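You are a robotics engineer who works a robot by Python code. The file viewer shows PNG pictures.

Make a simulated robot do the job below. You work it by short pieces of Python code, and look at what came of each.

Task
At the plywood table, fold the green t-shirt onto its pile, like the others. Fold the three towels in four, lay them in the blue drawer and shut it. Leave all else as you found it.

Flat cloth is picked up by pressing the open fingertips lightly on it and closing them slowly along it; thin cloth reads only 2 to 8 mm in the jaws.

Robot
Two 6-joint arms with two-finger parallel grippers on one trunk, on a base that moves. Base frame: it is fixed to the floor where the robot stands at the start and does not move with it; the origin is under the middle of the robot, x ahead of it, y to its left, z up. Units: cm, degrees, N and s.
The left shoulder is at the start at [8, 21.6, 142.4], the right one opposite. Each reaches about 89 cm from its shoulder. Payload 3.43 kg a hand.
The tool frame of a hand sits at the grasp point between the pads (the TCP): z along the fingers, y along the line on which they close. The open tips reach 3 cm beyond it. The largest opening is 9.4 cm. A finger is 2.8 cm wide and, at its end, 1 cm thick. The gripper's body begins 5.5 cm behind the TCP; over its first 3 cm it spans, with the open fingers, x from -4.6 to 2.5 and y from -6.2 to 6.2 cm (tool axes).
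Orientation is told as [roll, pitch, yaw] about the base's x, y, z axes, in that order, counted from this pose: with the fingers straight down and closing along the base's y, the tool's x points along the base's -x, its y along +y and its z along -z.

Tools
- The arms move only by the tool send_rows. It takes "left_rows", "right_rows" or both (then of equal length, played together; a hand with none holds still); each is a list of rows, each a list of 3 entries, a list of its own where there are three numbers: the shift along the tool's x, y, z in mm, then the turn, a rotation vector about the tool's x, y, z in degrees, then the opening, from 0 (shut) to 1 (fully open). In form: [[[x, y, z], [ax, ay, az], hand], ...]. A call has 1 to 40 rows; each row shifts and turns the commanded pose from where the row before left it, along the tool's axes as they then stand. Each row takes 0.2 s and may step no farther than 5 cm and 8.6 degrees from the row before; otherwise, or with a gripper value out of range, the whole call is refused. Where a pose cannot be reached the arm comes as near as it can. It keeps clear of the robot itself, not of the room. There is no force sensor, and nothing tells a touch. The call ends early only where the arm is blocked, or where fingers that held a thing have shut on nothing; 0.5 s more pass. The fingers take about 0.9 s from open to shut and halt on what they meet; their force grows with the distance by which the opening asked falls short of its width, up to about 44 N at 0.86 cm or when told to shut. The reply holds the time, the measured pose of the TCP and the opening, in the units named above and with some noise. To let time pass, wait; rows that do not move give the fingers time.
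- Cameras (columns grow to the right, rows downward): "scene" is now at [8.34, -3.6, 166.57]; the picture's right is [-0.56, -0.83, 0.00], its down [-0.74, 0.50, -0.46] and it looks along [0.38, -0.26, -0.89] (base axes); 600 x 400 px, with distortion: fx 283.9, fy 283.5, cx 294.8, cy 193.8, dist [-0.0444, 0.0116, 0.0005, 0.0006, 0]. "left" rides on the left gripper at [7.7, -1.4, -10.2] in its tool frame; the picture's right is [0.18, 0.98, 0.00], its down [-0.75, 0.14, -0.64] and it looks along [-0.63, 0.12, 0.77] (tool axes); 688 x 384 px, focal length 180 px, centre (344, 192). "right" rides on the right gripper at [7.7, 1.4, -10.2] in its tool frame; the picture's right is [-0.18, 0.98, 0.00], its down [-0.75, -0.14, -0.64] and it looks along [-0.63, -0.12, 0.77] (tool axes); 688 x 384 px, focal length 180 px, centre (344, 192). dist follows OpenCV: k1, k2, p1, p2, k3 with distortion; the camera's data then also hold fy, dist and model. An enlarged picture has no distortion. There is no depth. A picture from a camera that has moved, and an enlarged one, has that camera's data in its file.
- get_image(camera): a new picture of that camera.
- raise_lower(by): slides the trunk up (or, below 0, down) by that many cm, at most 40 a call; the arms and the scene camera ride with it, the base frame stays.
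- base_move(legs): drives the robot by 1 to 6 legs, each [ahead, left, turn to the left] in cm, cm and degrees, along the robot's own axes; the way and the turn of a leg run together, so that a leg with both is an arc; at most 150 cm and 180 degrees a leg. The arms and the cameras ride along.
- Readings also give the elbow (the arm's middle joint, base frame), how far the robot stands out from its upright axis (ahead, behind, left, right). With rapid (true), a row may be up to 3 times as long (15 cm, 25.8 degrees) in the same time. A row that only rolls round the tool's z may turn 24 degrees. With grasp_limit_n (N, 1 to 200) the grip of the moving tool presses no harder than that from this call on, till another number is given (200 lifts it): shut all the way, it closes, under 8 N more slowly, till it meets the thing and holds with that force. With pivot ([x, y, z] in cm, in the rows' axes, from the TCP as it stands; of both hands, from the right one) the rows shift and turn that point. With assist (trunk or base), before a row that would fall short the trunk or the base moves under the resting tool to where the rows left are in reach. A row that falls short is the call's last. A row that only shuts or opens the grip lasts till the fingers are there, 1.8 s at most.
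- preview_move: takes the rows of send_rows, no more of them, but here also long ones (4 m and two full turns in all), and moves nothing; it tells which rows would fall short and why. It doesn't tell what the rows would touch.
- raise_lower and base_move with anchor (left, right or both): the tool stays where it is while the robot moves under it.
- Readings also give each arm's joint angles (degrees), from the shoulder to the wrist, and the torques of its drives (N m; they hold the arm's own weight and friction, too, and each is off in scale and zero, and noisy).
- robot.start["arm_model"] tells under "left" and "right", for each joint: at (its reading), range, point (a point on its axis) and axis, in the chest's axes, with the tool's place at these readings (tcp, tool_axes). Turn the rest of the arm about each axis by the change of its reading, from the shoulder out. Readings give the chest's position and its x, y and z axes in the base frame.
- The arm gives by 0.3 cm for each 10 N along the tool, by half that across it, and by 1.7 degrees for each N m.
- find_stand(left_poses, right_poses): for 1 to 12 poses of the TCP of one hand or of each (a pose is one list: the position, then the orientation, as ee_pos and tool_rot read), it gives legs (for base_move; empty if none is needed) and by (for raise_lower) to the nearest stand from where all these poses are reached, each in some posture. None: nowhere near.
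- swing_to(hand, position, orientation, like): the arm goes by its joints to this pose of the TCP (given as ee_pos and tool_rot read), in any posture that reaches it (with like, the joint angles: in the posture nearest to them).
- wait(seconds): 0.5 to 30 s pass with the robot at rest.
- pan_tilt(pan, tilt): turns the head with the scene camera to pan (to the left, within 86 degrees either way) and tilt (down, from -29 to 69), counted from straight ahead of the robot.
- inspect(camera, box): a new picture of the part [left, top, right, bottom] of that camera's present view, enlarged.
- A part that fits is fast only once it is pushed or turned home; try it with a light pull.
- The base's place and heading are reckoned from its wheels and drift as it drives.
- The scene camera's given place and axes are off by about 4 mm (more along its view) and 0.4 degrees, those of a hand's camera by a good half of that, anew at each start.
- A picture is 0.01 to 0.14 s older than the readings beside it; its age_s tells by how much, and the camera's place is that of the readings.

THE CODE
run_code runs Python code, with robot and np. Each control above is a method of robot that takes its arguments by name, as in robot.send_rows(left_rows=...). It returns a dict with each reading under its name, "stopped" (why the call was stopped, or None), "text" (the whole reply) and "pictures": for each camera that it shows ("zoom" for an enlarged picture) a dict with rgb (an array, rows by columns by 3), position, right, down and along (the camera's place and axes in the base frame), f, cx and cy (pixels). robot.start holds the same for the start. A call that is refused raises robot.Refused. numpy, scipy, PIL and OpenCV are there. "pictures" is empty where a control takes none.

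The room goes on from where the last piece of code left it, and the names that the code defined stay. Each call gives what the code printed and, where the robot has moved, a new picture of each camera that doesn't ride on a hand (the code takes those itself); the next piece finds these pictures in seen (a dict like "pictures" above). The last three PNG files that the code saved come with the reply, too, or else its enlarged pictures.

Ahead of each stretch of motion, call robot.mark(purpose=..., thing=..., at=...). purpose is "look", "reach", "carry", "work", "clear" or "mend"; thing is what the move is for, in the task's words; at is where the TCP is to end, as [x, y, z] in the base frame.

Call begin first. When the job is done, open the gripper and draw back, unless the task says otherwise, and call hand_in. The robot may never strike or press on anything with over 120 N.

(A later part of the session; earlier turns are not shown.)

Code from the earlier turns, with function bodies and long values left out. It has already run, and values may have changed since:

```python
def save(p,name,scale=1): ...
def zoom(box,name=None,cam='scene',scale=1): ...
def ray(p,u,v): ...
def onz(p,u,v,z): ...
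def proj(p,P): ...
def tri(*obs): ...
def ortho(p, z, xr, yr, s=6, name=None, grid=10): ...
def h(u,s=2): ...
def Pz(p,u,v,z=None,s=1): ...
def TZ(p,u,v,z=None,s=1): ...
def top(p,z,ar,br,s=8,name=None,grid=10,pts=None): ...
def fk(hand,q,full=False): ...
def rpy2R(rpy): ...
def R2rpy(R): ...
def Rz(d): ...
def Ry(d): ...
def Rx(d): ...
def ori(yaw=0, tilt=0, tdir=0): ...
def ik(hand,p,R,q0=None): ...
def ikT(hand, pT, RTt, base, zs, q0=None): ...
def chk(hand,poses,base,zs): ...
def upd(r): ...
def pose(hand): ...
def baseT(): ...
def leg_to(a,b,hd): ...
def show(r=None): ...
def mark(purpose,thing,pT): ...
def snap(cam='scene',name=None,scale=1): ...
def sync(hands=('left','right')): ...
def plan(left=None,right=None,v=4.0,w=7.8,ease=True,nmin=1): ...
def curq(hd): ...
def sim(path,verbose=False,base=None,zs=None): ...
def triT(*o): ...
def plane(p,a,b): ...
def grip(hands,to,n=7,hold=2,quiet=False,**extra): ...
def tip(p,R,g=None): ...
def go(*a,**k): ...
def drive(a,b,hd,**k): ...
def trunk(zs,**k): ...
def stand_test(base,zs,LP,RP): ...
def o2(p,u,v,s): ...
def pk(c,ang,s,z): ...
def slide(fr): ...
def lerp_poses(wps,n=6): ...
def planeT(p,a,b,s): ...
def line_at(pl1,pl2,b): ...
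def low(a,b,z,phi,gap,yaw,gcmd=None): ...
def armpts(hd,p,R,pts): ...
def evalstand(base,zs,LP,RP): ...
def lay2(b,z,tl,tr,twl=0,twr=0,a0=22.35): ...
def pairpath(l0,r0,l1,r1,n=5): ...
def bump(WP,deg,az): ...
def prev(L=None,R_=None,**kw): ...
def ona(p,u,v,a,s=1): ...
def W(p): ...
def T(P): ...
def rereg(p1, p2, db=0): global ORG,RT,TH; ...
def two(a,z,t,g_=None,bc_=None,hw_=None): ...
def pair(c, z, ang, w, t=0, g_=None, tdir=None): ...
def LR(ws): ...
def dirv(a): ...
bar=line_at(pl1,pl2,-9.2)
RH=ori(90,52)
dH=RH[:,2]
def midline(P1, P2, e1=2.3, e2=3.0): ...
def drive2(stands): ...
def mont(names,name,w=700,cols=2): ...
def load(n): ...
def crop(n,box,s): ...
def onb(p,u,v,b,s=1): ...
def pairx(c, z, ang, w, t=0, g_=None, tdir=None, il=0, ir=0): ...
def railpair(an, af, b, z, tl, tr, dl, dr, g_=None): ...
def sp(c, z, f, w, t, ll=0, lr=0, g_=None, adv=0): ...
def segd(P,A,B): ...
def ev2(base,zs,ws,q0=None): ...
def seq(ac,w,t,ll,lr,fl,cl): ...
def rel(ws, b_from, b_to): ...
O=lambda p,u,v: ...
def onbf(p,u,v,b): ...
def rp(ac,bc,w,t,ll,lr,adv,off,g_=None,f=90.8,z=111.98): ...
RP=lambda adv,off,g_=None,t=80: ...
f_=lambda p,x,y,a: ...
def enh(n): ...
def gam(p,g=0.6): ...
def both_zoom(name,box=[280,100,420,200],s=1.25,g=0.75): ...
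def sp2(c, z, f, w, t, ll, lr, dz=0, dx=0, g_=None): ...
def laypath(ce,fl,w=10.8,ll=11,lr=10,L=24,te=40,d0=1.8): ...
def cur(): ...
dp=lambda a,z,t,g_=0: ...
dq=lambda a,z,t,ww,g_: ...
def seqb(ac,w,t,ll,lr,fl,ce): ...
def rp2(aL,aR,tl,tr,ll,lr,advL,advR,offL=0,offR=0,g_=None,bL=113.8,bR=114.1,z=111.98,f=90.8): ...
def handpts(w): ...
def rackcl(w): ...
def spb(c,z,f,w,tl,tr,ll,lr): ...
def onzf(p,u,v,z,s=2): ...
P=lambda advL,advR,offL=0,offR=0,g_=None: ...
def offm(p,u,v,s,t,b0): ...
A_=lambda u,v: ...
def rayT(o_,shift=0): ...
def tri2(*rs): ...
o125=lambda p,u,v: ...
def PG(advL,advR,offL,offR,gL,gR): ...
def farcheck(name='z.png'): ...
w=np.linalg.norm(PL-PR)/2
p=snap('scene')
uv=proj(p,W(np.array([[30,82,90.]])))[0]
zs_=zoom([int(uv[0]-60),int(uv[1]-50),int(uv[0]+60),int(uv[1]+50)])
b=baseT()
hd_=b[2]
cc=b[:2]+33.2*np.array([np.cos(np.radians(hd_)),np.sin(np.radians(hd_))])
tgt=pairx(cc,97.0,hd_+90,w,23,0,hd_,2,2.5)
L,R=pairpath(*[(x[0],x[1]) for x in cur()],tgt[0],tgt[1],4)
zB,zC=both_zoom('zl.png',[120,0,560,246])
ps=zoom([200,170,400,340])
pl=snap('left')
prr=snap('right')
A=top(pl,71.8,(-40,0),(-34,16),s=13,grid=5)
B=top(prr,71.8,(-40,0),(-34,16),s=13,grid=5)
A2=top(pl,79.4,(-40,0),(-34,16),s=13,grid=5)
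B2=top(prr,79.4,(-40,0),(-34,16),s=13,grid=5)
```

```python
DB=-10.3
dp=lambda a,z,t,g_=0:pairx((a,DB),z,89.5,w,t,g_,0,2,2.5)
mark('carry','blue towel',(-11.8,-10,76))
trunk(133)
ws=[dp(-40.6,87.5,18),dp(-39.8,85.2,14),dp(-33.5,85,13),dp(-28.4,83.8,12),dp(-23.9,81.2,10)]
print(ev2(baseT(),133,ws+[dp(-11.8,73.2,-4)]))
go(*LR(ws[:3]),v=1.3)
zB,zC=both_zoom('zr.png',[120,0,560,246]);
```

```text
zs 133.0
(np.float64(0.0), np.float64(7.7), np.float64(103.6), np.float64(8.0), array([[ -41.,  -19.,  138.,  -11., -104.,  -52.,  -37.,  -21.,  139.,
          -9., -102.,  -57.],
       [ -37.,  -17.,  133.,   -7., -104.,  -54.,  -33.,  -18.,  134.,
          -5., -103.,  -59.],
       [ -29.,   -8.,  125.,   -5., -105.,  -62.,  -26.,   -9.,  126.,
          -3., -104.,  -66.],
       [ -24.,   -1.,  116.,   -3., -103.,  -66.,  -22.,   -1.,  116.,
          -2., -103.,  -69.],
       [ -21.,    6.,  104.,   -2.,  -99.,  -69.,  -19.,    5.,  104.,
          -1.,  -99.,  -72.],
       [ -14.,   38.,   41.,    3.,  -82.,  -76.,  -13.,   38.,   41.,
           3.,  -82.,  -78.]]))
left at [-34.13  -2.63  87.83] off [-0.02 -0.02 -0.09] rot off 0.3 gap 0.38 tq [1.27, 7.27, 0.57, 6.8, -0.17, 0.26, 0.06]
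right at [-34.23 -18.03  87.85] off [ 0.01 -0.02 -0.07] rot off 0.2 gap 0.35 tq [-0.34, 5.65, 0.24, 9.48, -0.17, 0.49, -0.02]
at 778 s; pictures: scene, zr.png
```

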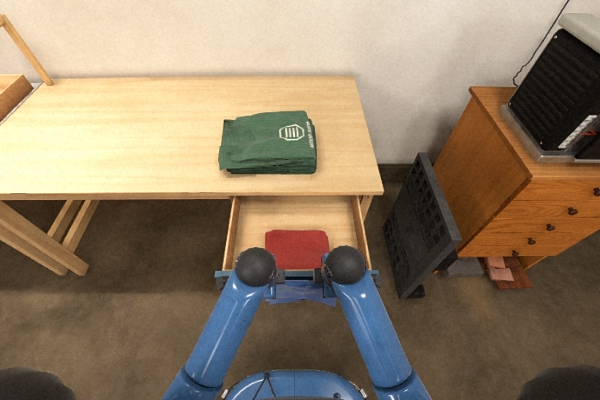

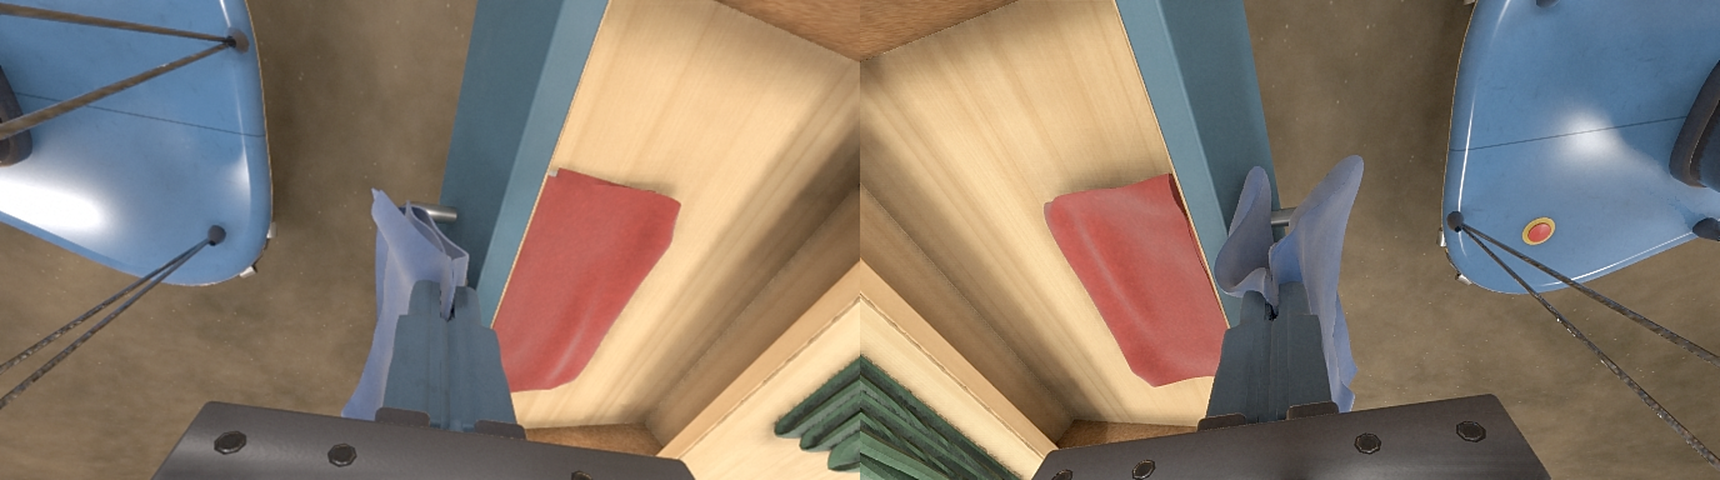

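```python
go(*LR(ws[3:]),v=1.4)
both_zoom('zr.png',[120,0,560,246]);
go(*LR([dp(-19.2,77,6),dp(-15.3,74.6,1),dp(-11.6,73.4,-4)]),v=[1.6,1.3,1.0])
zB,zC=both_zoom('zl.png',[120,0,560,246]);
ps=zoom([240,215,350,295]); save(gam(ps,0.8),'z.png',2)
```

```text
left at [-24.34  -2.59  84.06] off [ 0.01  0.02 -0.09] rot off 0.1 gap 0.38 tq [0.7, 11.39, 0.59, 6.85, -0.16, 0.17, 0.15]
right at [-24.53 -18.06  84.07] off [-0.04 -0.04 -0.08] rot off 0.1 gap 0.35 tq [-0.22, 10.59, 0.23, 9.78, -0.14, 0.45, -0.01]
left at [-11.36  -2.61  76.32] off [-0.04 -0.   -0.07] rot off 0.3 gap 0.38 tq [0.8, 20.03, 0.64, 6.29, -0.09, -0.24, 0.18]
right at [-11.54 -18.09  76.35] off [-0.08 -0.07 -0.04] rot off 0.4 gap 0.35 tq [0.16, 19.66, 0.26, 8.93, -0.04, -0.21, 0.0]
at 785 s; pictures: scene, zr.png, zl.png, z.png
```

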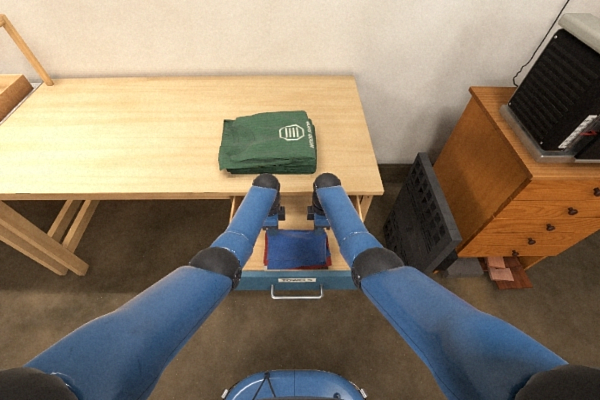

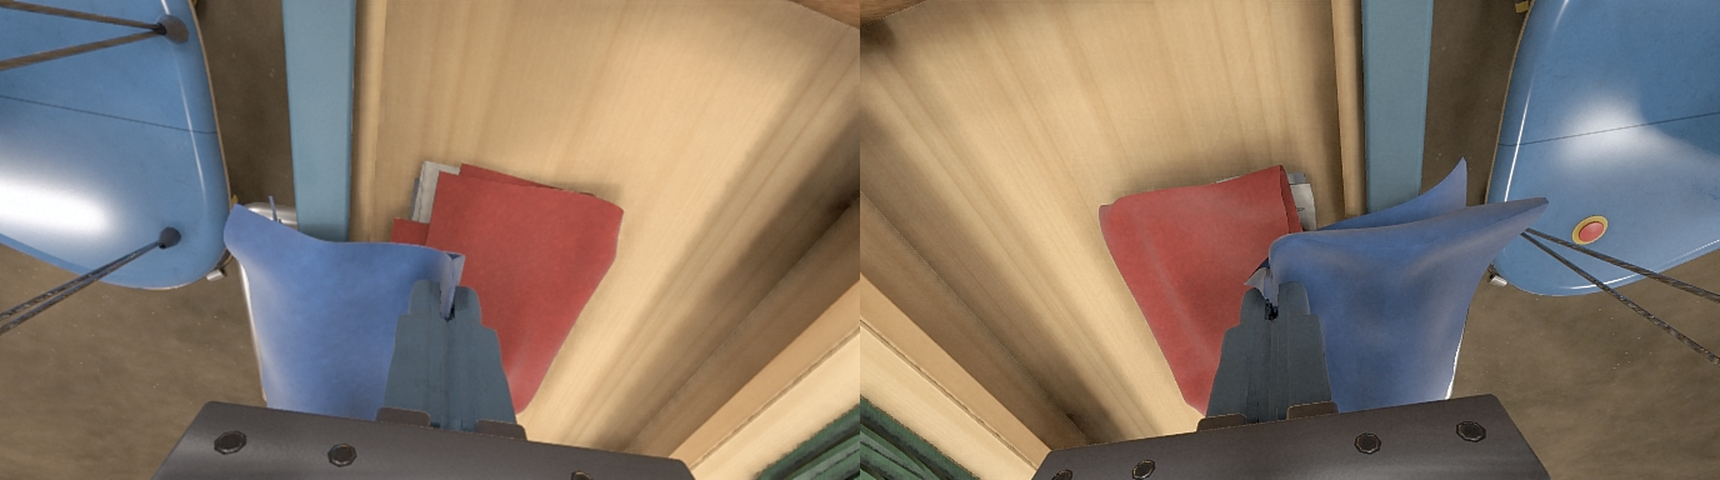

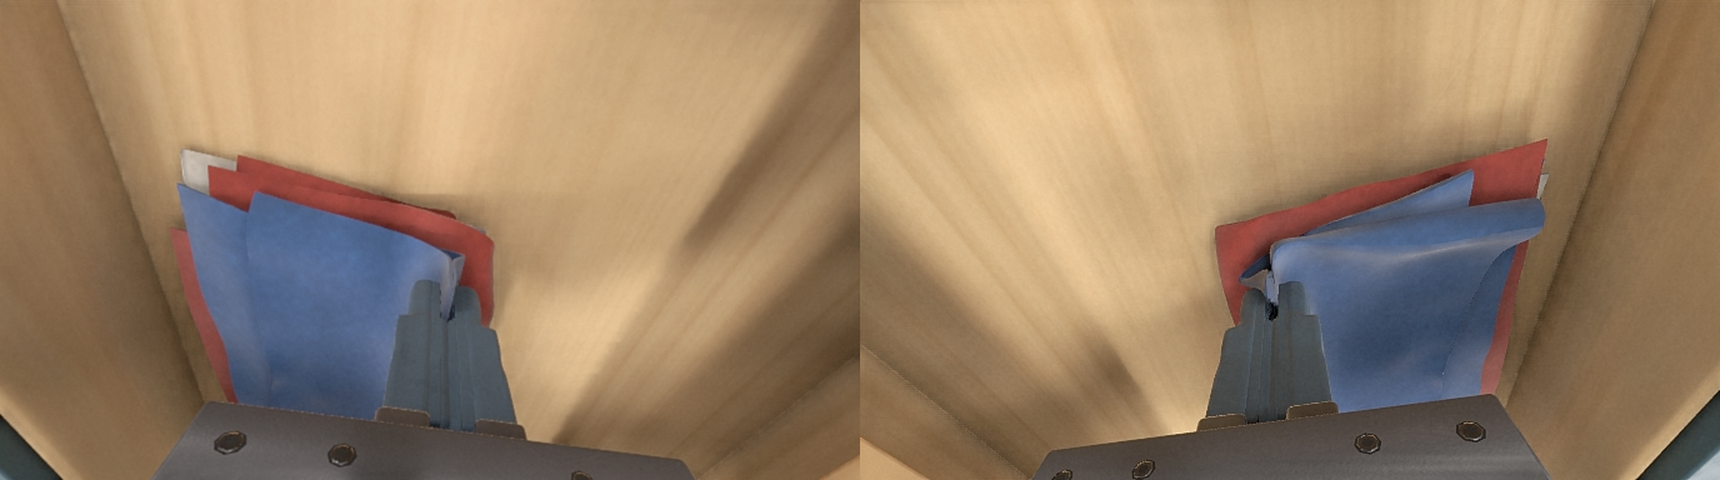

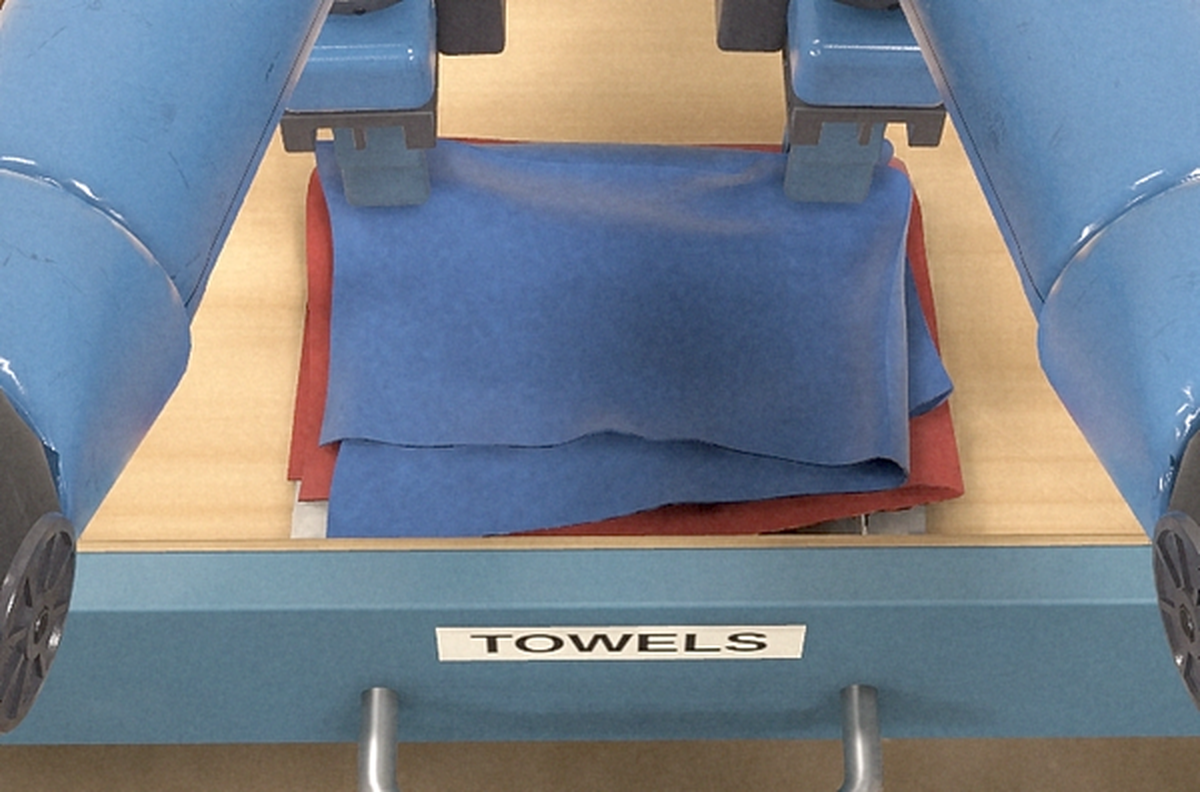

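```python
import inspect as _i
show()
print(w,DB,bar,RH,dH)
snap('scene','s.png',2)
```

```text
left [-11.36  -2.61  76.32] rpy [ -3.7  -1.9 -90.5] gap 0.38 q [-14.2, 38.1, 0.0, 40.4, 2.8, -81.6, -75.7] tq [0.8, 20.03, 0.64, 6.29, -0.09, -0.24, 0.18]
right [-11.54 -18.09  76.35] rpy [ 3.9 -2.7 89.2] gap 0.35 q [-12.8, 37.6, 0.0, 41.2, 3.5, -82.1, -78.2] tq [0.16, 19.66, 0.26, 8.93, -0.04, -0.21, 0.0]
t 785.1 base [-72.   -8.9  -1.1] zs 133.0 out [67.0, 36.0, 38.0, 36.0] head [0.1, 52.1]
7.58803337499249 -10.3 [-3.79 -9.2  72.97] [[-1.36704309e-16 -6.15661475e-01  7.88010754e-01]
 [-1.00000000e+00  2.22044605e-16  0.00000000e+00]
 [-1.74973536e-16 -7.88010754e-01 -6.15661475e-01]] [ 0.78801075  0.         -0.61566148]
at 785 s; pictures: s.png
```

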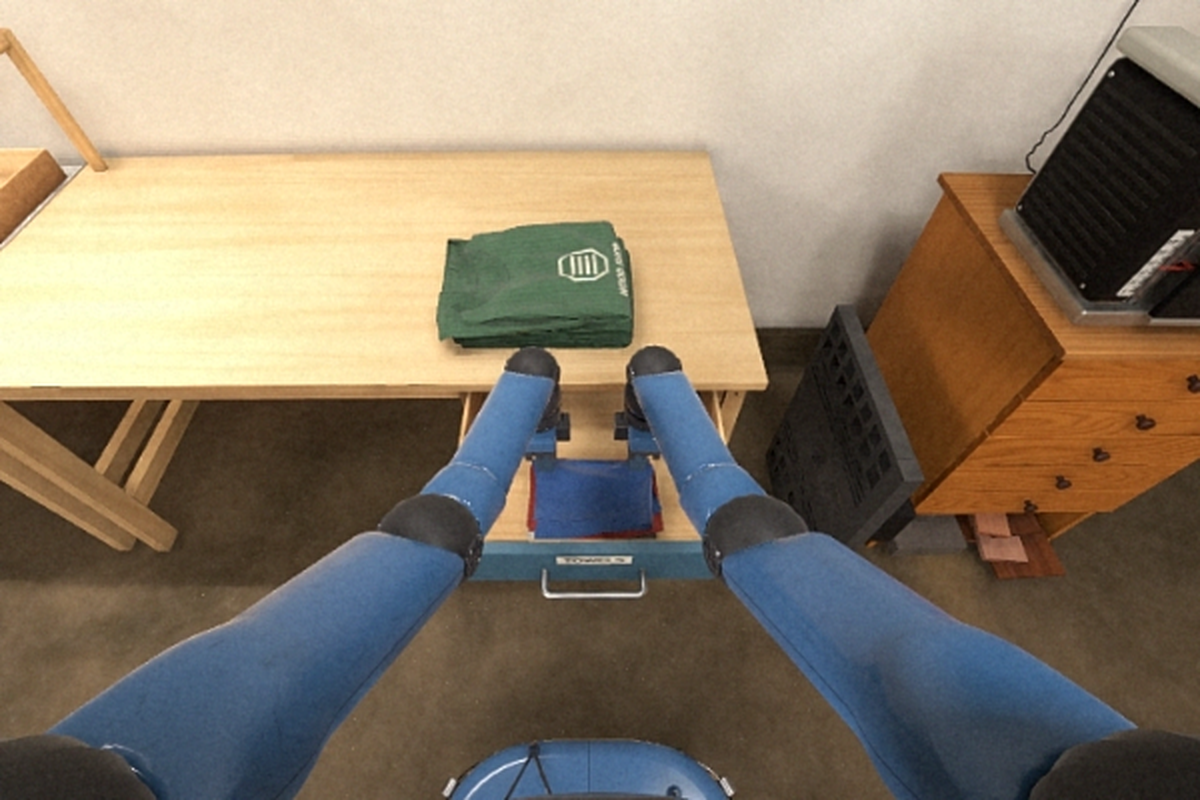

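```python
mark('clear','blue towel',(-17,DB,93))
x=dp(-11.1,73.8,-4,3.2); go([x[0]],[x[1]],nmin=5)
show()
both_zoom('b.png',[172,96,516,384]) if False else None
snap('left','l.png',1.5);snap('right','r.png',1.5)
```

```text
left at [-10.82  -2.62  76.71] off [-0.   -0.01 -0.08] rot off 0.2 gap 3.15 tq [0.76, 20.33, 0.49, 6.3, 0.02, -0.11, 0.13]
right at [-10.96 -18.06  76.64] off [-0.   -0.04 -0.15] rot off 0.4 gap 3.15 tq [0.53, 20.59, 0.24, 8.18, 0.03, -0.04, -0.09]
left [-10.82  -2.62  76.71] rpy [ -4.1  -1.9 -90.5] gap 3.15 q [-14.1, 39.7, 0.0, 38.1, 2.9, -81.3, -75.9] tq [0.76, 20.33, 0.49, 6.3, 0.02, -0.11, 0.13]
right [-10.96 -18.06  76.64] rpy [ 4.  -2.7 89.2] gap 3.15 q [-12.7, 39.2, 0.0, 39.0, 3.5, -81.5, -78.3] tq [0.53, 20.59, 0.24, 8.18, 0.03, -0.04, -0.09]
t 786.4 base [-72.   -8.9  -1.1] zs 133.0 out [68.0, 36.0, 38.0, 36.0] head [0.1, 52.1]
at 786 s; pictures: scene, l.png, r.png
```

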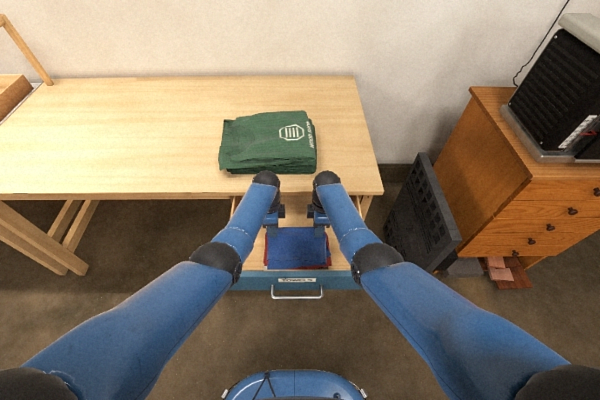

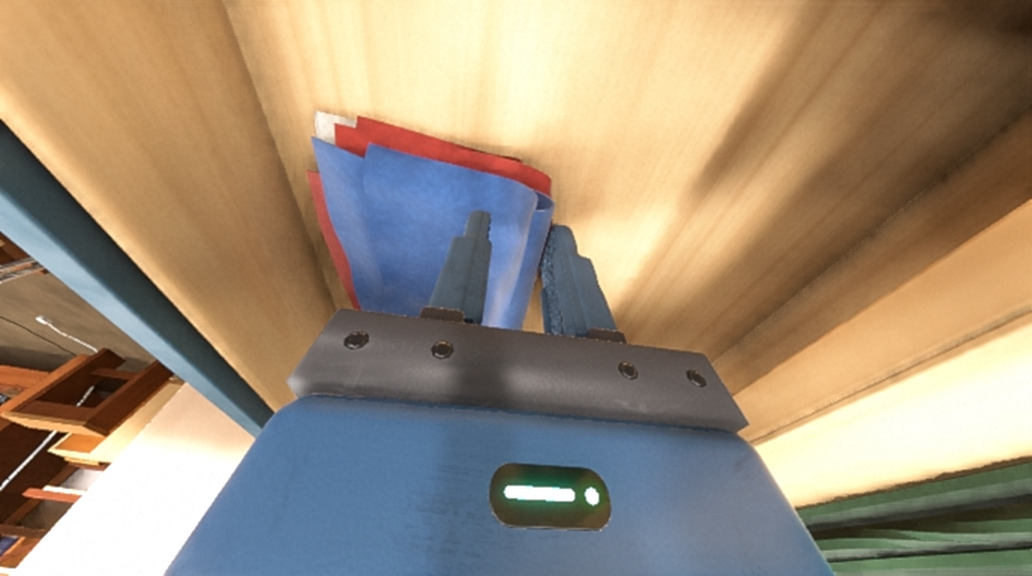

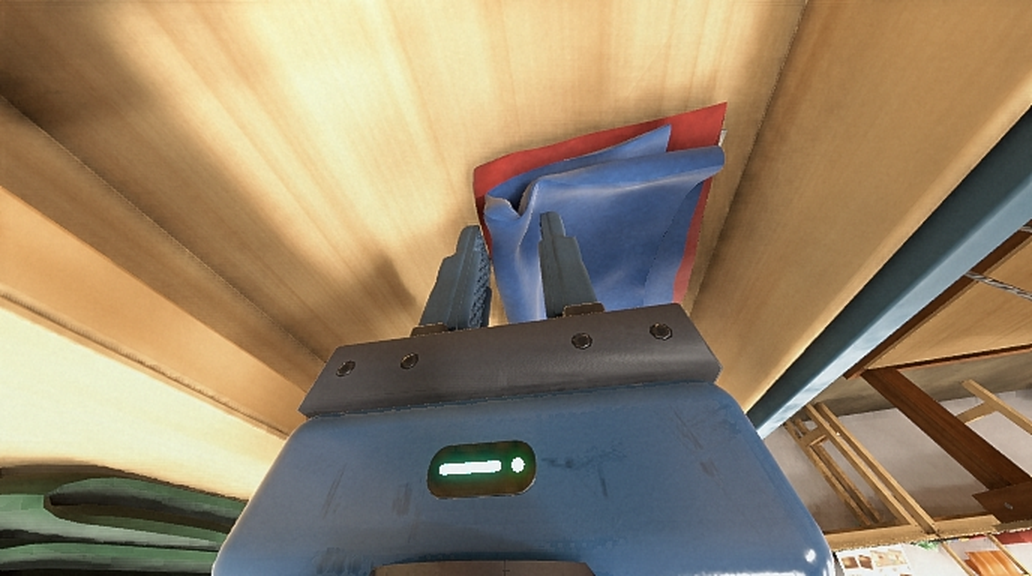

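```python
dq=lambda a,z,t,ww,g_:pairx((a,DB),z,90,ww,t,g_,0,2,2.5)
go(*LR([dq(-10.4,75.2,-3,w,3.6),dq(-10.7,78.5,0,w+0.5,4.0),dq(-13.5,84,8,w+2.5,4.2),dq(-17,90,15,w+5.5,4.2)]),v=[0.9,2,3,3.5])
show()
snap('left','l.png',1.5);snap('right','r.png',1.5)
zoom([250,205,350,290],'z.png','scene',1.5)
```

```text
left at [-17.84   2.93  92.91] off [-0.06  0.04  0.01] rot off 0.3 gap 4.05 tq [1.28, 14.15, 0.68, 6.08, -0.03, 0.22, 0.1]
right at [-17.87 -23.54  92.82] off [-0.09 -0.02 -0.08] rot off 0.5 gap 4.05 tq [-0.41, 14.31, 0.24, 8.64, -0.1, 0.35, -0.01]
left [-17.84   2.93  92.91] rpy [ 15.1  -2.1 -90.3] gap 4.05 q [-11.6, 14.6, 0.0, 107.7, -1.3, -107.1, -77.8] tq [1.28, 14.15, 0.68, 6.08, -0.03, 0.22, 0.1]
right [-17.87 -23.54  92.82] rpy [-14.7  -2.8  89.7] gap 4.05 q [-9.2, 15.0, 0.0, 107.0, 0.6, -107.0, -81.1] tq [-0.41, 14.31, 0.24, 8.64, -0.1, 0.35, -0.01]
t 788.7 base [-72.   -8.9  -1.1] zs 133.0 out [58.0, 36.0, 38.0, 36.0] head [0.1, 52.1]
at 789 s; pictures: scene, l.png, r.png, z.png
```

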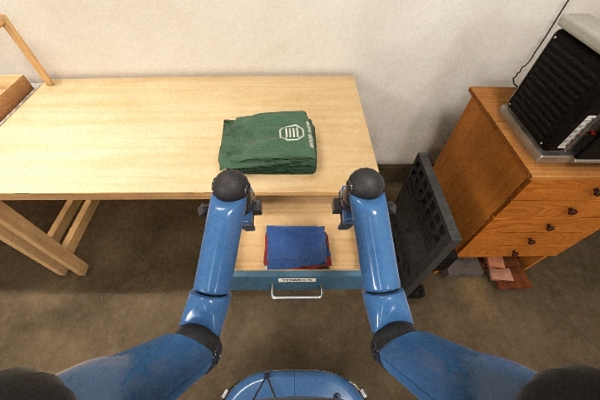

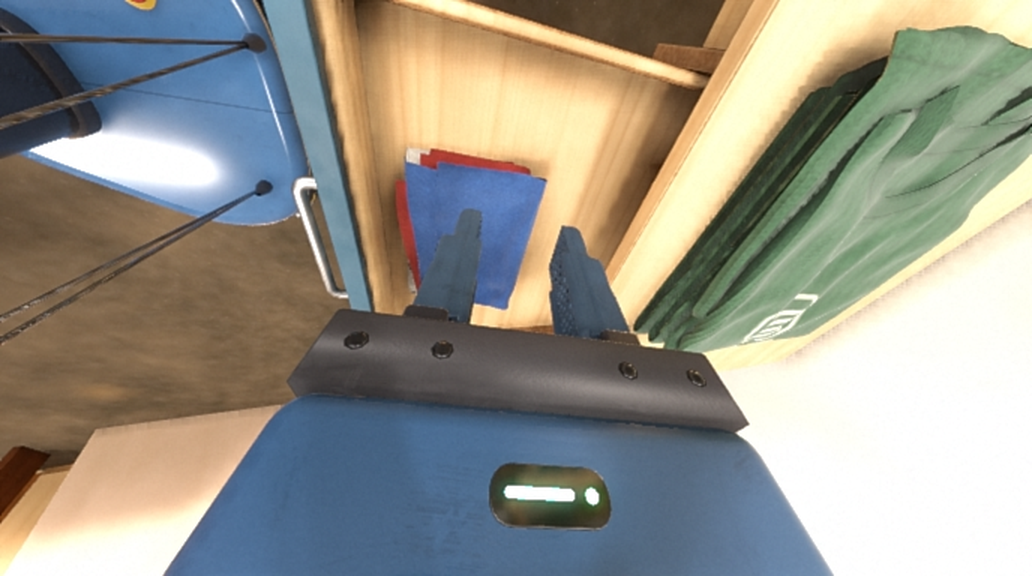

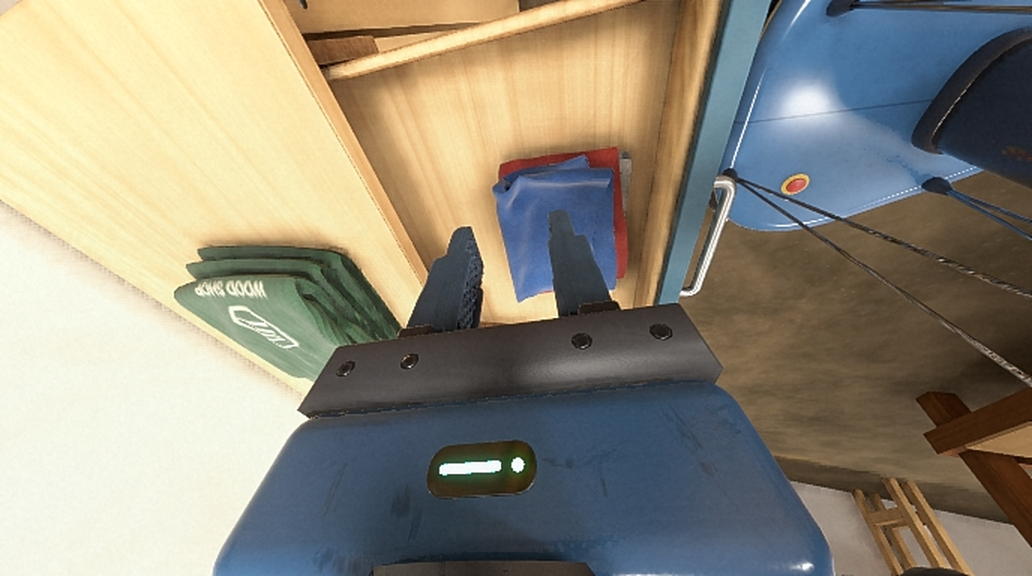

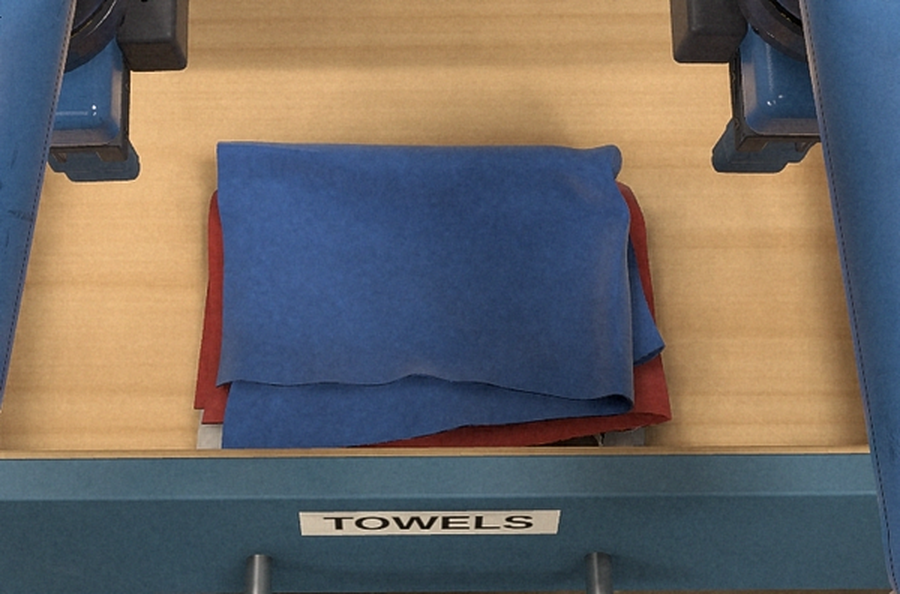

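```python
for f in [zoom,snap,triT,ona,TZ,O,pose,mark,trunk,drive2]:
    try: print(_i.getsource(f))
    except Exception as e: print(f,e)
zr=zoom([310,80,440,210],'zr.png','right',1.3)
zl=zoom([250,85,380,215],'zl.png','left',1.3)
zs_=zoom([255,215,345,305],'z.png','scene',1.5)
print(type(zr))
```

```text
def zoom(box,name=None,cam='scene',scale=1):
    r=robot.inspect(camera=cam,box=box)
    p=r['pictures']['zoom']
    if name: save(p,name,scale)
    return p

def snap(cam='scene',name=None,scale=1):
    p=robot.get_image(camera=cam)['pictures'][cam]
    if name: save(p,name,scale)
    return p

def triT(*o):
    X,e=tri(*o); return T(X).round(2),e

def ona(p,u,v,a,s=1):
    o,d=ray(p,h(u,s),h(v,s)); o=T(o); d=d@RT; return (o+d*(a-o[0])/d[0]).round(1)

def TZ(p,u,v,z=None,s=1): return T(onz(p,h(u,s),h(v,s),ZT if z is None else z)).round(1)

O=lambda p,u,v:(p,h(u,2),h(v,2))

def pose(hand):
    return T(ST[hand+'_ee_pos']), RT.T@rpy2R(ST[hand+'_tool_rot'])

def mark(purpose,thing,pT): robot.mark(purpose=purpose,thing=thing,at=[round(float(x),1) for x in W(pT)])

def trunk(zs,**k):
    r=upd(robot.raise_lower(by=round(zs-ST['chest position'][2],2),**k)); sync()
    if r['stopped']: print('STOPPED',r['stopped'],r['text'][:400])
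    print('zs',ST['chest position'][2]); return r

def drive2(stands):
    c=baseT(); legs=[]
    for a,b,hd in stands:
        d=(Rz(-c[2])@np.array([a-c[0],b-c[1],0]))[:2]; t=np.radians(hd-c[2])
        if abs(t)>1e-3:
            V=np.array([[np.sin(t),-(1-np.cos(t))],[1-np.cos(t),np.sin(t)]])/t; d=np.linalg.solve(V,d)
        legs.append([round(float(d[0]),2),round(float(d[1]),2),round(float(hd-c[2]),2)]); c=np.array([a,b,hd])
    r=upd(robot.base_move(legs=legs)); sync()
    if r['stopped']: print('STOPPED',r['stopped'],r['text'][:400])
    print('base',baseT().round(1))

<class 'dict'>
at 789 s; pictures: zr.png, zl.png, z.png
```

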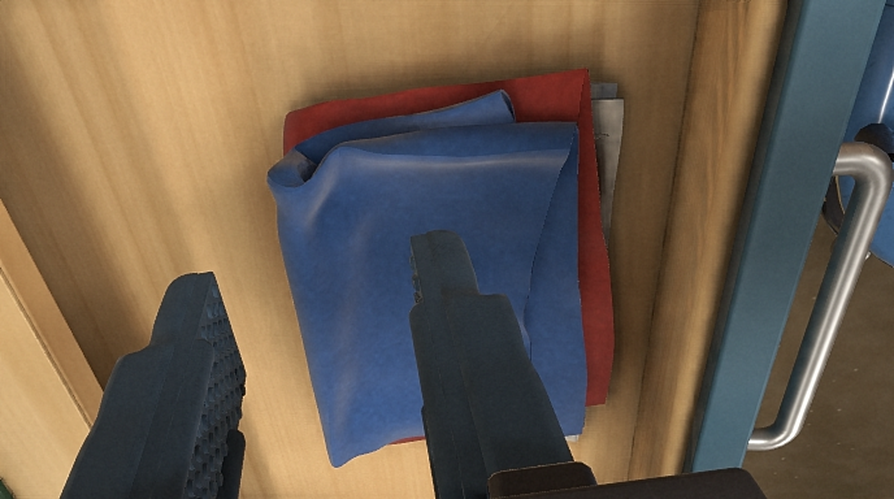

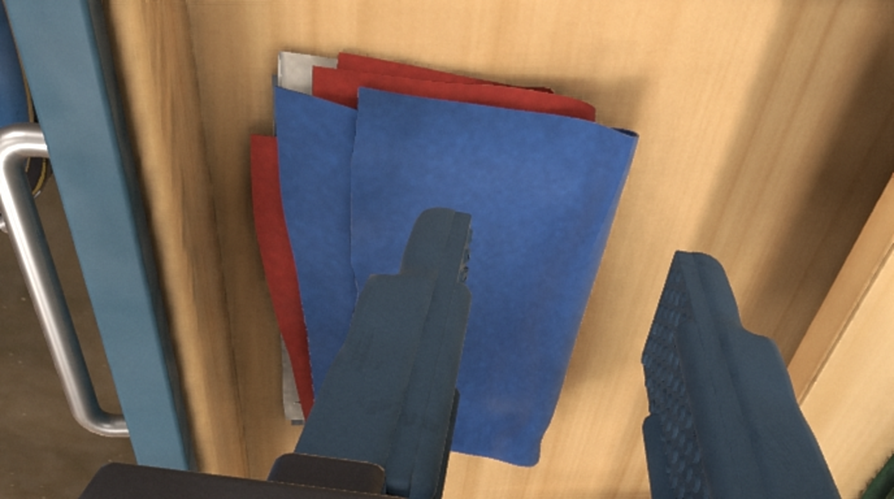

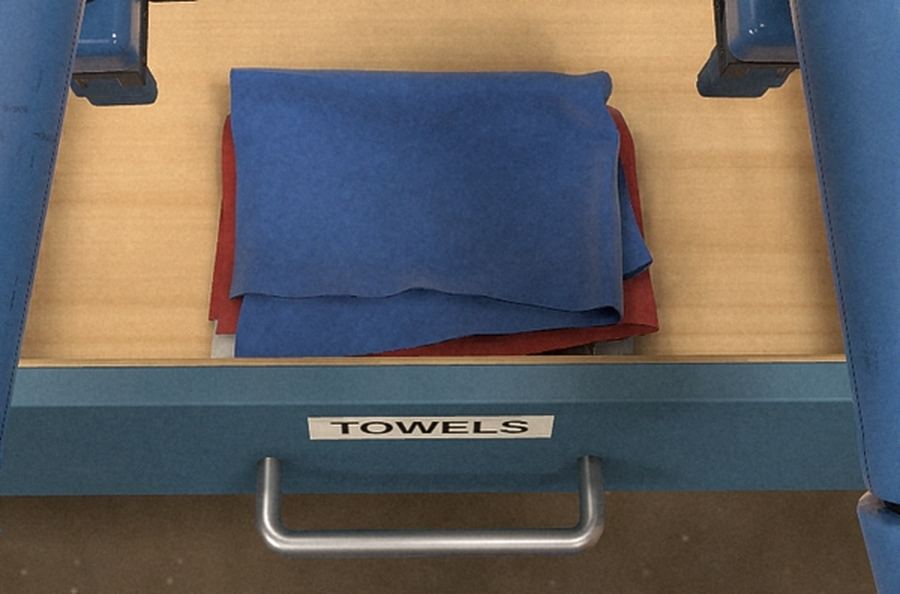

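```python
P=lambda p,u,v,s:(p,h(u,s),h(v,s))
print('far-left',triT(P(zr,336,466,1.3),P(zl,637,133,1.3),P(zs_,231,69,1.5)))
print('far-right',triT(P(zr,270,182,1.3),P(zl,535,463,1.3),P(zs_,607,74,1.5)))
print('near-left top',triT(P(zl,359,88,1.3),P(zs_,230,297,1.5)))
print('near-right',triT(P(zr,576,124,1.3),P(zs_,622,320,1.5)))
print('ridge',triT(P(zr,335,146,1.3),P(zs_,617,130,1.5)))
print('bar R corner',triT(P(zr,878,165,1.3),P(zs_,588,538,1.5)))
print('bar L corner',triT(P(zl,8,145,1.3),P(zs_,272,538,1.5)))
print('bar L corner',triT(P(zr,778,436,1.3),P(zs_,272,538,1.5)))
print('bar R corner',triT(P(zl,92,420,1.3),P(zs_,588,538,1.5)))
```

```text
far-left (array([-8.37,  0.17, 72.64]), [0.11, 0.16, 0.26])
far-right (array([-10.  , -19.9 ,  74.36]), [0.29, 0.08, 0.34])
near-left top (array([-20.36,  -0.14,  69.71]), [0.18, 0.18])
near-right (array([-22.5 , -19.74,  70.93]), [0.2, 0.2])
ridge (array([-12.35, -20.33,  72.14]), [0.14, 0.14])
bar R corner (array([-33.53, -17.17,  71.59]), [0.16, 0.16])
bar L corner (array([-33.3 ,  -2.86,  71.8 ]), [0.21, 0.21])
bar L corner (array([-33.18,  -2.54,  71.55]), [0.21, 0.21])
bar R corner (array([-33.64, -17.34,  71.92]), [0.12, 0.12])
at 789 s; pictures: none, as the robot has not moved
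```

```python
ps=snap('scene')
z1=zoom([20,165,140,225],'z1.png','scene',1.5)
z2=zoom([240,175,400,215],'z2.png','scene',1.5)
z3=zoom([225,255,375,305],'z3.png','scene',1.5)
b0=baseT()
Lrest=tip((-33,17,96),ori(-90,30),4.2)
for zs in (133,131,129):
  for bb in (-10,-12):
    for tl in (45,52,58):
        R=ori(90,tl); d=R[:,2]
        ws=[(Lrest,tip(np.array([a,bb,72.2])+k*d,R)) for a,k in ((-33.4,-4.5),(-33.4,1.5),(-20,1.5),(-3.5,1.5))]
        e=ev2(b0,zs,ws); print(zs,bb,tl,e[:4],e[4][[0,1,3],7:].tolist())
```

```text
133 -10 45 (np.float64(1.1), np.float64(16.4), np.float64(93.0), np.float64(0.0)) [[-19.0, 105.0, -42.0, -68.0, -19.0], [-13.0, 93.0, -42.0, -57.0, -21.0], [32.0, 33.0, -38.0, -28.0, -37.0]]
133 -10 52 (np.float64(1.1), np.float64(16.1), np.float64(93.0), np.float64(0.0)) [[-19.0, 101.0, -52.0, -67.0, -8.0], [-14.0, 90.0, -53.0, -55.0, -10.0], [31.0, 31.0, -58.0, -23.0, -18.0]]
133 -10 58 (np.float64(1.1), np.float64(16.1), np.float64(93.0), np.float64(0.0)) [[-19.0, 96.0, -60.0, -67.0, 1.0], [-14.0, 86.0, -63.0, -55.0, -0.0], [32.0, 24.0, -86.0, -22.0, 11.0]]
133 -12 45 (np.float64(1.1), np.float64(18.1), np.float64(93.0), np.float64(0.0)) [[-21.0, 107.0, -42.0, -66.0, -20.0], [-16.0, 95.0, -42.0, -55.0, -23.0], [30.0, 38.0, -34.0, -29.0, -43.0]]
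133 -12 52 (np.float64(1.1), np.float64(17.8), np.float64(93.0), np.float64(0.0)) [[-22.0, 103.0, -52.0, -64.0, -9.0], [-16.0, 92.0, -53.0, -53.0, -11.0], [28.0, 36.0, -52.0, -23.0, -26.0]]
133 -12 58 (np.float64(1.1), np.float64(17.7), np.float64(93.0), np.float64(0.0)) [[-22.0, 98.0, -61.0, -65.0, 1.0], [-16.0, 88.0, -63.0, -52.0, -1.0], [29.0, 31.0, -78.0, -20.0, 1.0]]
131 -10 45 (np.float64(2.3), np.float64(15.4), np.float64(93.0), np.float64(0.0)) [[-19.0, 109.0, -41.0, -70.0, -21.0], [-14.0, 98.0, -41.0, -60.0, -23.0], [29.0, 43.0, -32.0, -34.0, -45.0]]
131 -10 52 (np.float64(2.3), np.float64(14.8), np.float64(93.0), np.float64(0.0)) [[-20.0, 105.0, -51.0, -69.0, -11.0], [-15.0, 95.0, -51.0, -57.0, -13.0], [27.0, 42.0, -46.0, -28.0, -31.0]]
131 -10 58 (np.float64(2.3), np.float64(14.8), np.float64(93.0), np.float64(0.0)) [[-20.0, 101.0, -59.0, -69.0, -3.0], [-15.0, 91.0, -61.0, -57.0, -4.0], [27.0, 39.0, -66.0, -24.0, -12.0]]
131 -12 45 (np.float64(2.3), np.float64(17.2), np.float64(93.0), np.float64(0.0)) [[-22.0, 111.0, -41.0, -68.0, -23.0], [-17.0, 100.0, -40.0, -58.0, -25.0], [27.0, 47.0, -29.0, -34.0, -49.0]]
131 -12 52 (np.float64(2.3), np.float64(16.6), np.float64(93.0), np.float64(0.0)) [[-23.0, 107.0, -51.0, -66.0, -12.0], [-17.0, 97.0, -51.0, -55.0, -15.0], [25.0, 46.0, -42.0, -27.0, -36.0]]
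131 -12 58 (np.float64(2.3), np.float64(16.5), np.float64(93.0), np.float64(0.0)) [[-23.0, 103.0, -59.0, -67.0, -3.0], [-18.0, 93.0, -61.0, -54.0, -5.0], [24.0, 43.0, -61.0, -23.0, -18.0]]
129 -10 45 (np.float64(3.3), np.float64(14.6), np.float64(93.0), np.float64(0.0)) [[-19.0, 113.0, -40.0, -73.0, -24.0], [-15.0, 102.0, -40.0, -63.0, -26.0], [27.0, 50.0, -28.0, -38.0, -49.0]]
129 -10 52 (np.float64(3.3), np.float64(14.0), np.float64(93.0), np.float64(0.0)) [[-20.0, 109.0, -50.0, -71.0, -14.0], [-16.0, 99.0, -50.0, -60.0, -17.0], [25.0, 50.0, -40.0, -32.0, -39.0]]
129 -10 58 (np.float64(3.3), np.float64(13.9), np.float64(93.0), np.float64(0.0)) [[-21.0, 105.0, -58.0, -71.0, -6.0], [-16.0, 96.0, -59.0, -58.0, -8.0], [24.0, 48.0, -55.0, -27.0, -24.0]]
129 -12 45 (np.float64(3.3), np.float64(16.5), np.float64(93.0), np.float64(0.0)) [[-22.0, 115.0, -40.0, -71.0, -25.0], [-17.0, 104.0, -39.0, -60.0, -28.0], [25.0, 53.0, -26.0, -39.0, -53.0]]
129 -12 52 (np.float64(3.3), np.float64(15.9), np.float64(93.0), np.float64(0.0)) [[-23.0, 111.0, -50.0, -69.0, -15.0], [-18.0, 101.0, -49.0, -57.0, -18.0], [23.0, 53.0, -36.0, -31.0, -43.0]]
129 -12 58 (np.float64(3.3), np.float64(15.8), np.float64(93.0), np.float64(0.0)) [[-24.0, 107.0, -58.0, -68.0, -6.0], [-19.0, 98.0, -59.0, -56.0, -9.0], [22.0, 51.0, -51.0, -26.0, -29.0]]
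at 789 s; pictures: z1.png, z2.png, z3.png
```

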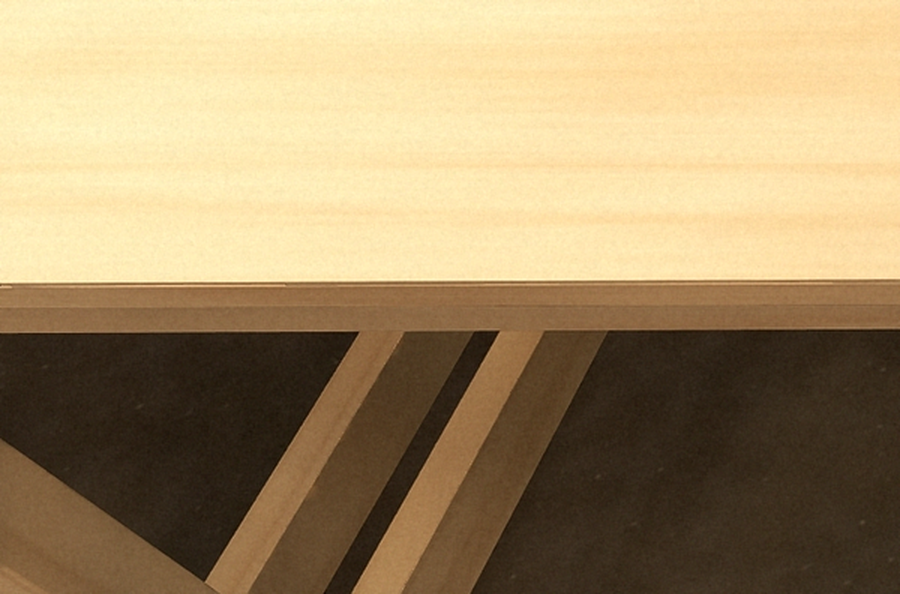

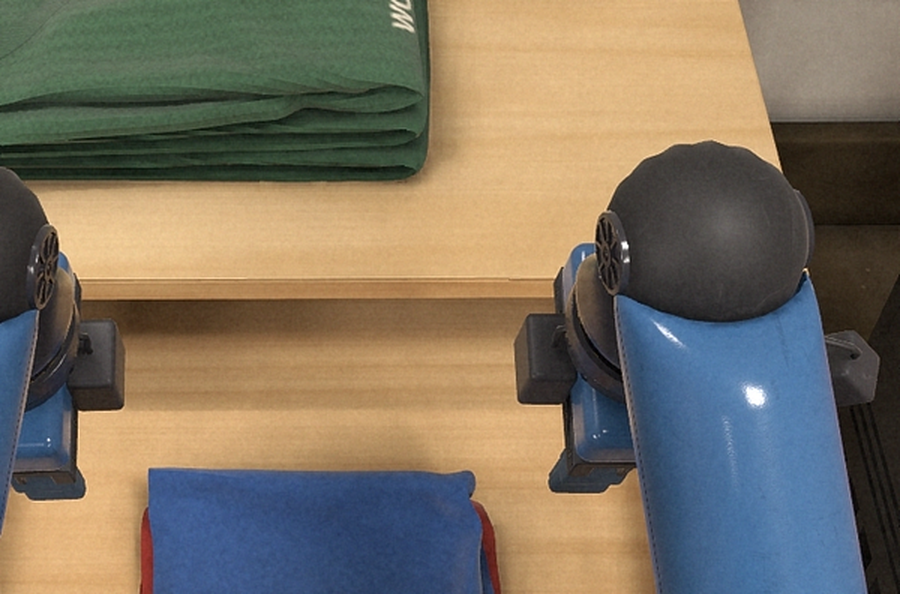

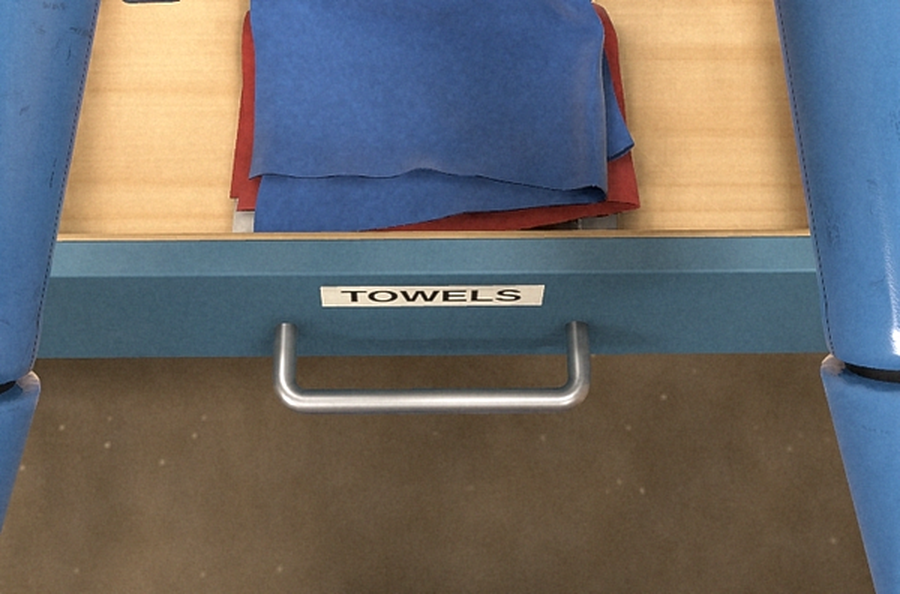

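```python
print([TZ(z1,u,v,82,1.5).tolist() for u,v in ((5,283),(450,281.5),(895,279.5))])
print([TZ(z2,u,v,82,1.5).tolist() for u,v in ((85,277),(320,277),(550,277))])
print('front top outer',[TZ(z3,u,v,79.4,1.5).tolist() for u,v in ((55,277),(430,274),(812,270))])
print('front top inner',[TZ(z3,u,v,79.4,1.5).tolist() for u,v in ((60,234),(430,231),(808,229))])
print('bar',[TZ(z3,u,v,72.2,1.5).tolist() for u,v in ((305,401),(432,400),(560,399))])
for p_,t_ in (((-28,18,92),30),((-30,18,92),35),((-32,18,90),35),((-35,18,90),40),((-35,20,88),35)):
    Lr=tip(p_,ori(-90,t_),4.2)
    R=ori(90,50); d=R[:,2]
    ws=[(Lr,tip(np.array([a,-11,72.2])+k*d,R)) for a,k in ((-33.4,-4.5),(-33.4,1.5),(-20,1.5),(-3.5,1.5))]
    e=ev2(b0,133,ws); print(p_,t_,e[:4],e[4][0].tolist())
```

```text
[[0.2, 87.3, 82.0], [-0.1, 65.7, 82.0], [-0.4, 44.1, 82.0]]
[[-0.7, 3.7, 82.0], [-0.9, -10.7, 82.0], [-1.2, -24.8, 82.0]]
front top outer [[-30.0, 8.2, 79.4], [-30.2, -9.9, 79.4], [-30.3, -28.4, 79.4]]
front top inner [[-27.8, 8.2, 79.4], [-28.0, -10.0, 79.4], [-28.2, -28.6, 79.4]]
bar [[-33.8, -3.6, 72.2], [-33.9, -10.0, 72.2], [-33.9, -16.4, 72.2]]
(-28, 18, 92) 30 (np.float64(0.0), np.float64(16.5), np.float64(90.0), np.float64(10.0)) [14.0, -11.0, 137.0, 6.0, -96.0, -101.0, -65.0, -20.0, 103.0, -49.0, -66.0, -12.0]
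(-30, 18, 92) 35 (np.float64(0.0), np.float64(17.4), np.float64(91.2), np.float64(6.0)) [16.0, -18.0, 141.0, 9.0, -88.0, -103.0, -65.0, -20.0, 103.0, -49.0, -66.0, -12.0]
(-32, 18, 90) 35 (np.float64(0.0), np.float64(18.1), np.float64(92.0), np.float64(7.0)) [18.0, -24.0, 140.0, 10.0, -83.0, -105.0, -65.0, -20.0, 103.0, -49.0, -66.0, -12.0]
(-35, 18, 90) 40 (np.float64(0.0), np.float64(19.0), np.float64(93.8), np.float64(4.0)) [23.0, -33.0, 143.0, 15.0, -73.0, -112.0, -65.0, -20.0, 103.0, -49.0, -66.0, -12.0]
(-35, 20, 88) 35 (np.float64(0.0), np.float64(17.9), np.float64(91.6), np.float64(8.0)) [27.0, -29.0, 139.0, 15.0, -79.0, -115.0, -65.0, -20.0, 103.0, -49.0, -66.0, -12.0]
at 789 s; pictures: none, as the robot has not moved
```

```python
barN=np.array([-33.6,-10.8,72.0]); RH2=Rz(-0.7)@ori(90,51); dH2=RH2[:,2]
mark('reach','blue drawer handle',barN-1.8*dH2)
Lw=[tip((-21,8,91),ori(-90,20),4.2),tip((-25,14,92),ori(-90,26),4.2),tip((-27.5,17,92),ori(-90,29),4.2),tip((-28,18,92),ori(-90,30),4.2)]
Rw=[tip((-26,-20,87.5),ori(90,31),3.8),tip((-35,-15,83),ori(90,45),3.4),tip((-38.2,-11.6,77.5),RH2,3.3),tip(barN-4*dH2,RH2,3.3)]
print(ev2(b0,133,list(zip(Lw,Rw))))
go(Lw,Rw,v=[3.5,3.5,3,2])
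show()
pr=snap('right','r.png',1.5)
zr=zoom([270,100,440,260],'zr.png','right',1.3)
zs_=zoom([255,245,345,325],'z.png','scene',1.5)
```

```text
(np.float64(0.0), np.float64(15.6), np.float64(90.0), np.float64(9.0), array([[  -6.,    5.,  121.,   -3., -106.,  -84.,  -23.,   -8.,  125.,
         -11.,  -88.,  -70.],
       [   4.,   -4.,  132.,    1., -102.,  -92.,  -52.,  -25.,  123.,
         -36.,  -70.,  -36.],
       [  11.,  -10.,  136.,    5.,  -98.,  -98.,  -69.,  -23.,  109.,
         -50.,  -71.,  -11.],
       [  14.,  -11.,  137.,    6.,  -96., -101.,  -66.,  -20.,  101.,
         -51.,  -66.,   -9.]]))
Traceback (most recent call last):
  File "code294", line 6, in <module>
    go(Lw,Rw,v=[3.5,3.5,3,2])
    ~~^^^^^^^^^^^^^^^^^^^^^^^
  File "code19", line 7, in go
    with contextlib.redirect_stdout(buf): r=_go2(*a,**k)
                                            ~~~~^^^^^^^^
  File "code17", line 13, in go
    if 'every row is in reach' not in t and not force: raise RuntimeError('preview: '+t)
                                                       ^^^^^^^^^^^^^^^^^^^^^^^^^^^^^^^^^
RuntimeError: preview: right hand would fall short: row 9, 10 (row 9: the arm would meet the robot's body; short by 1.3 cm and 1.0 degrees; no clear posture reaches the last pose from here; it does with the base 0.0 cm ahead and 10.0 to the left; it does with the tool turned by [7.0, 13.0, 0.0] degrees about the base axes; with assist the robot looks for a place from which the rows are in reach)
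at 789 s; pictures: scene
```

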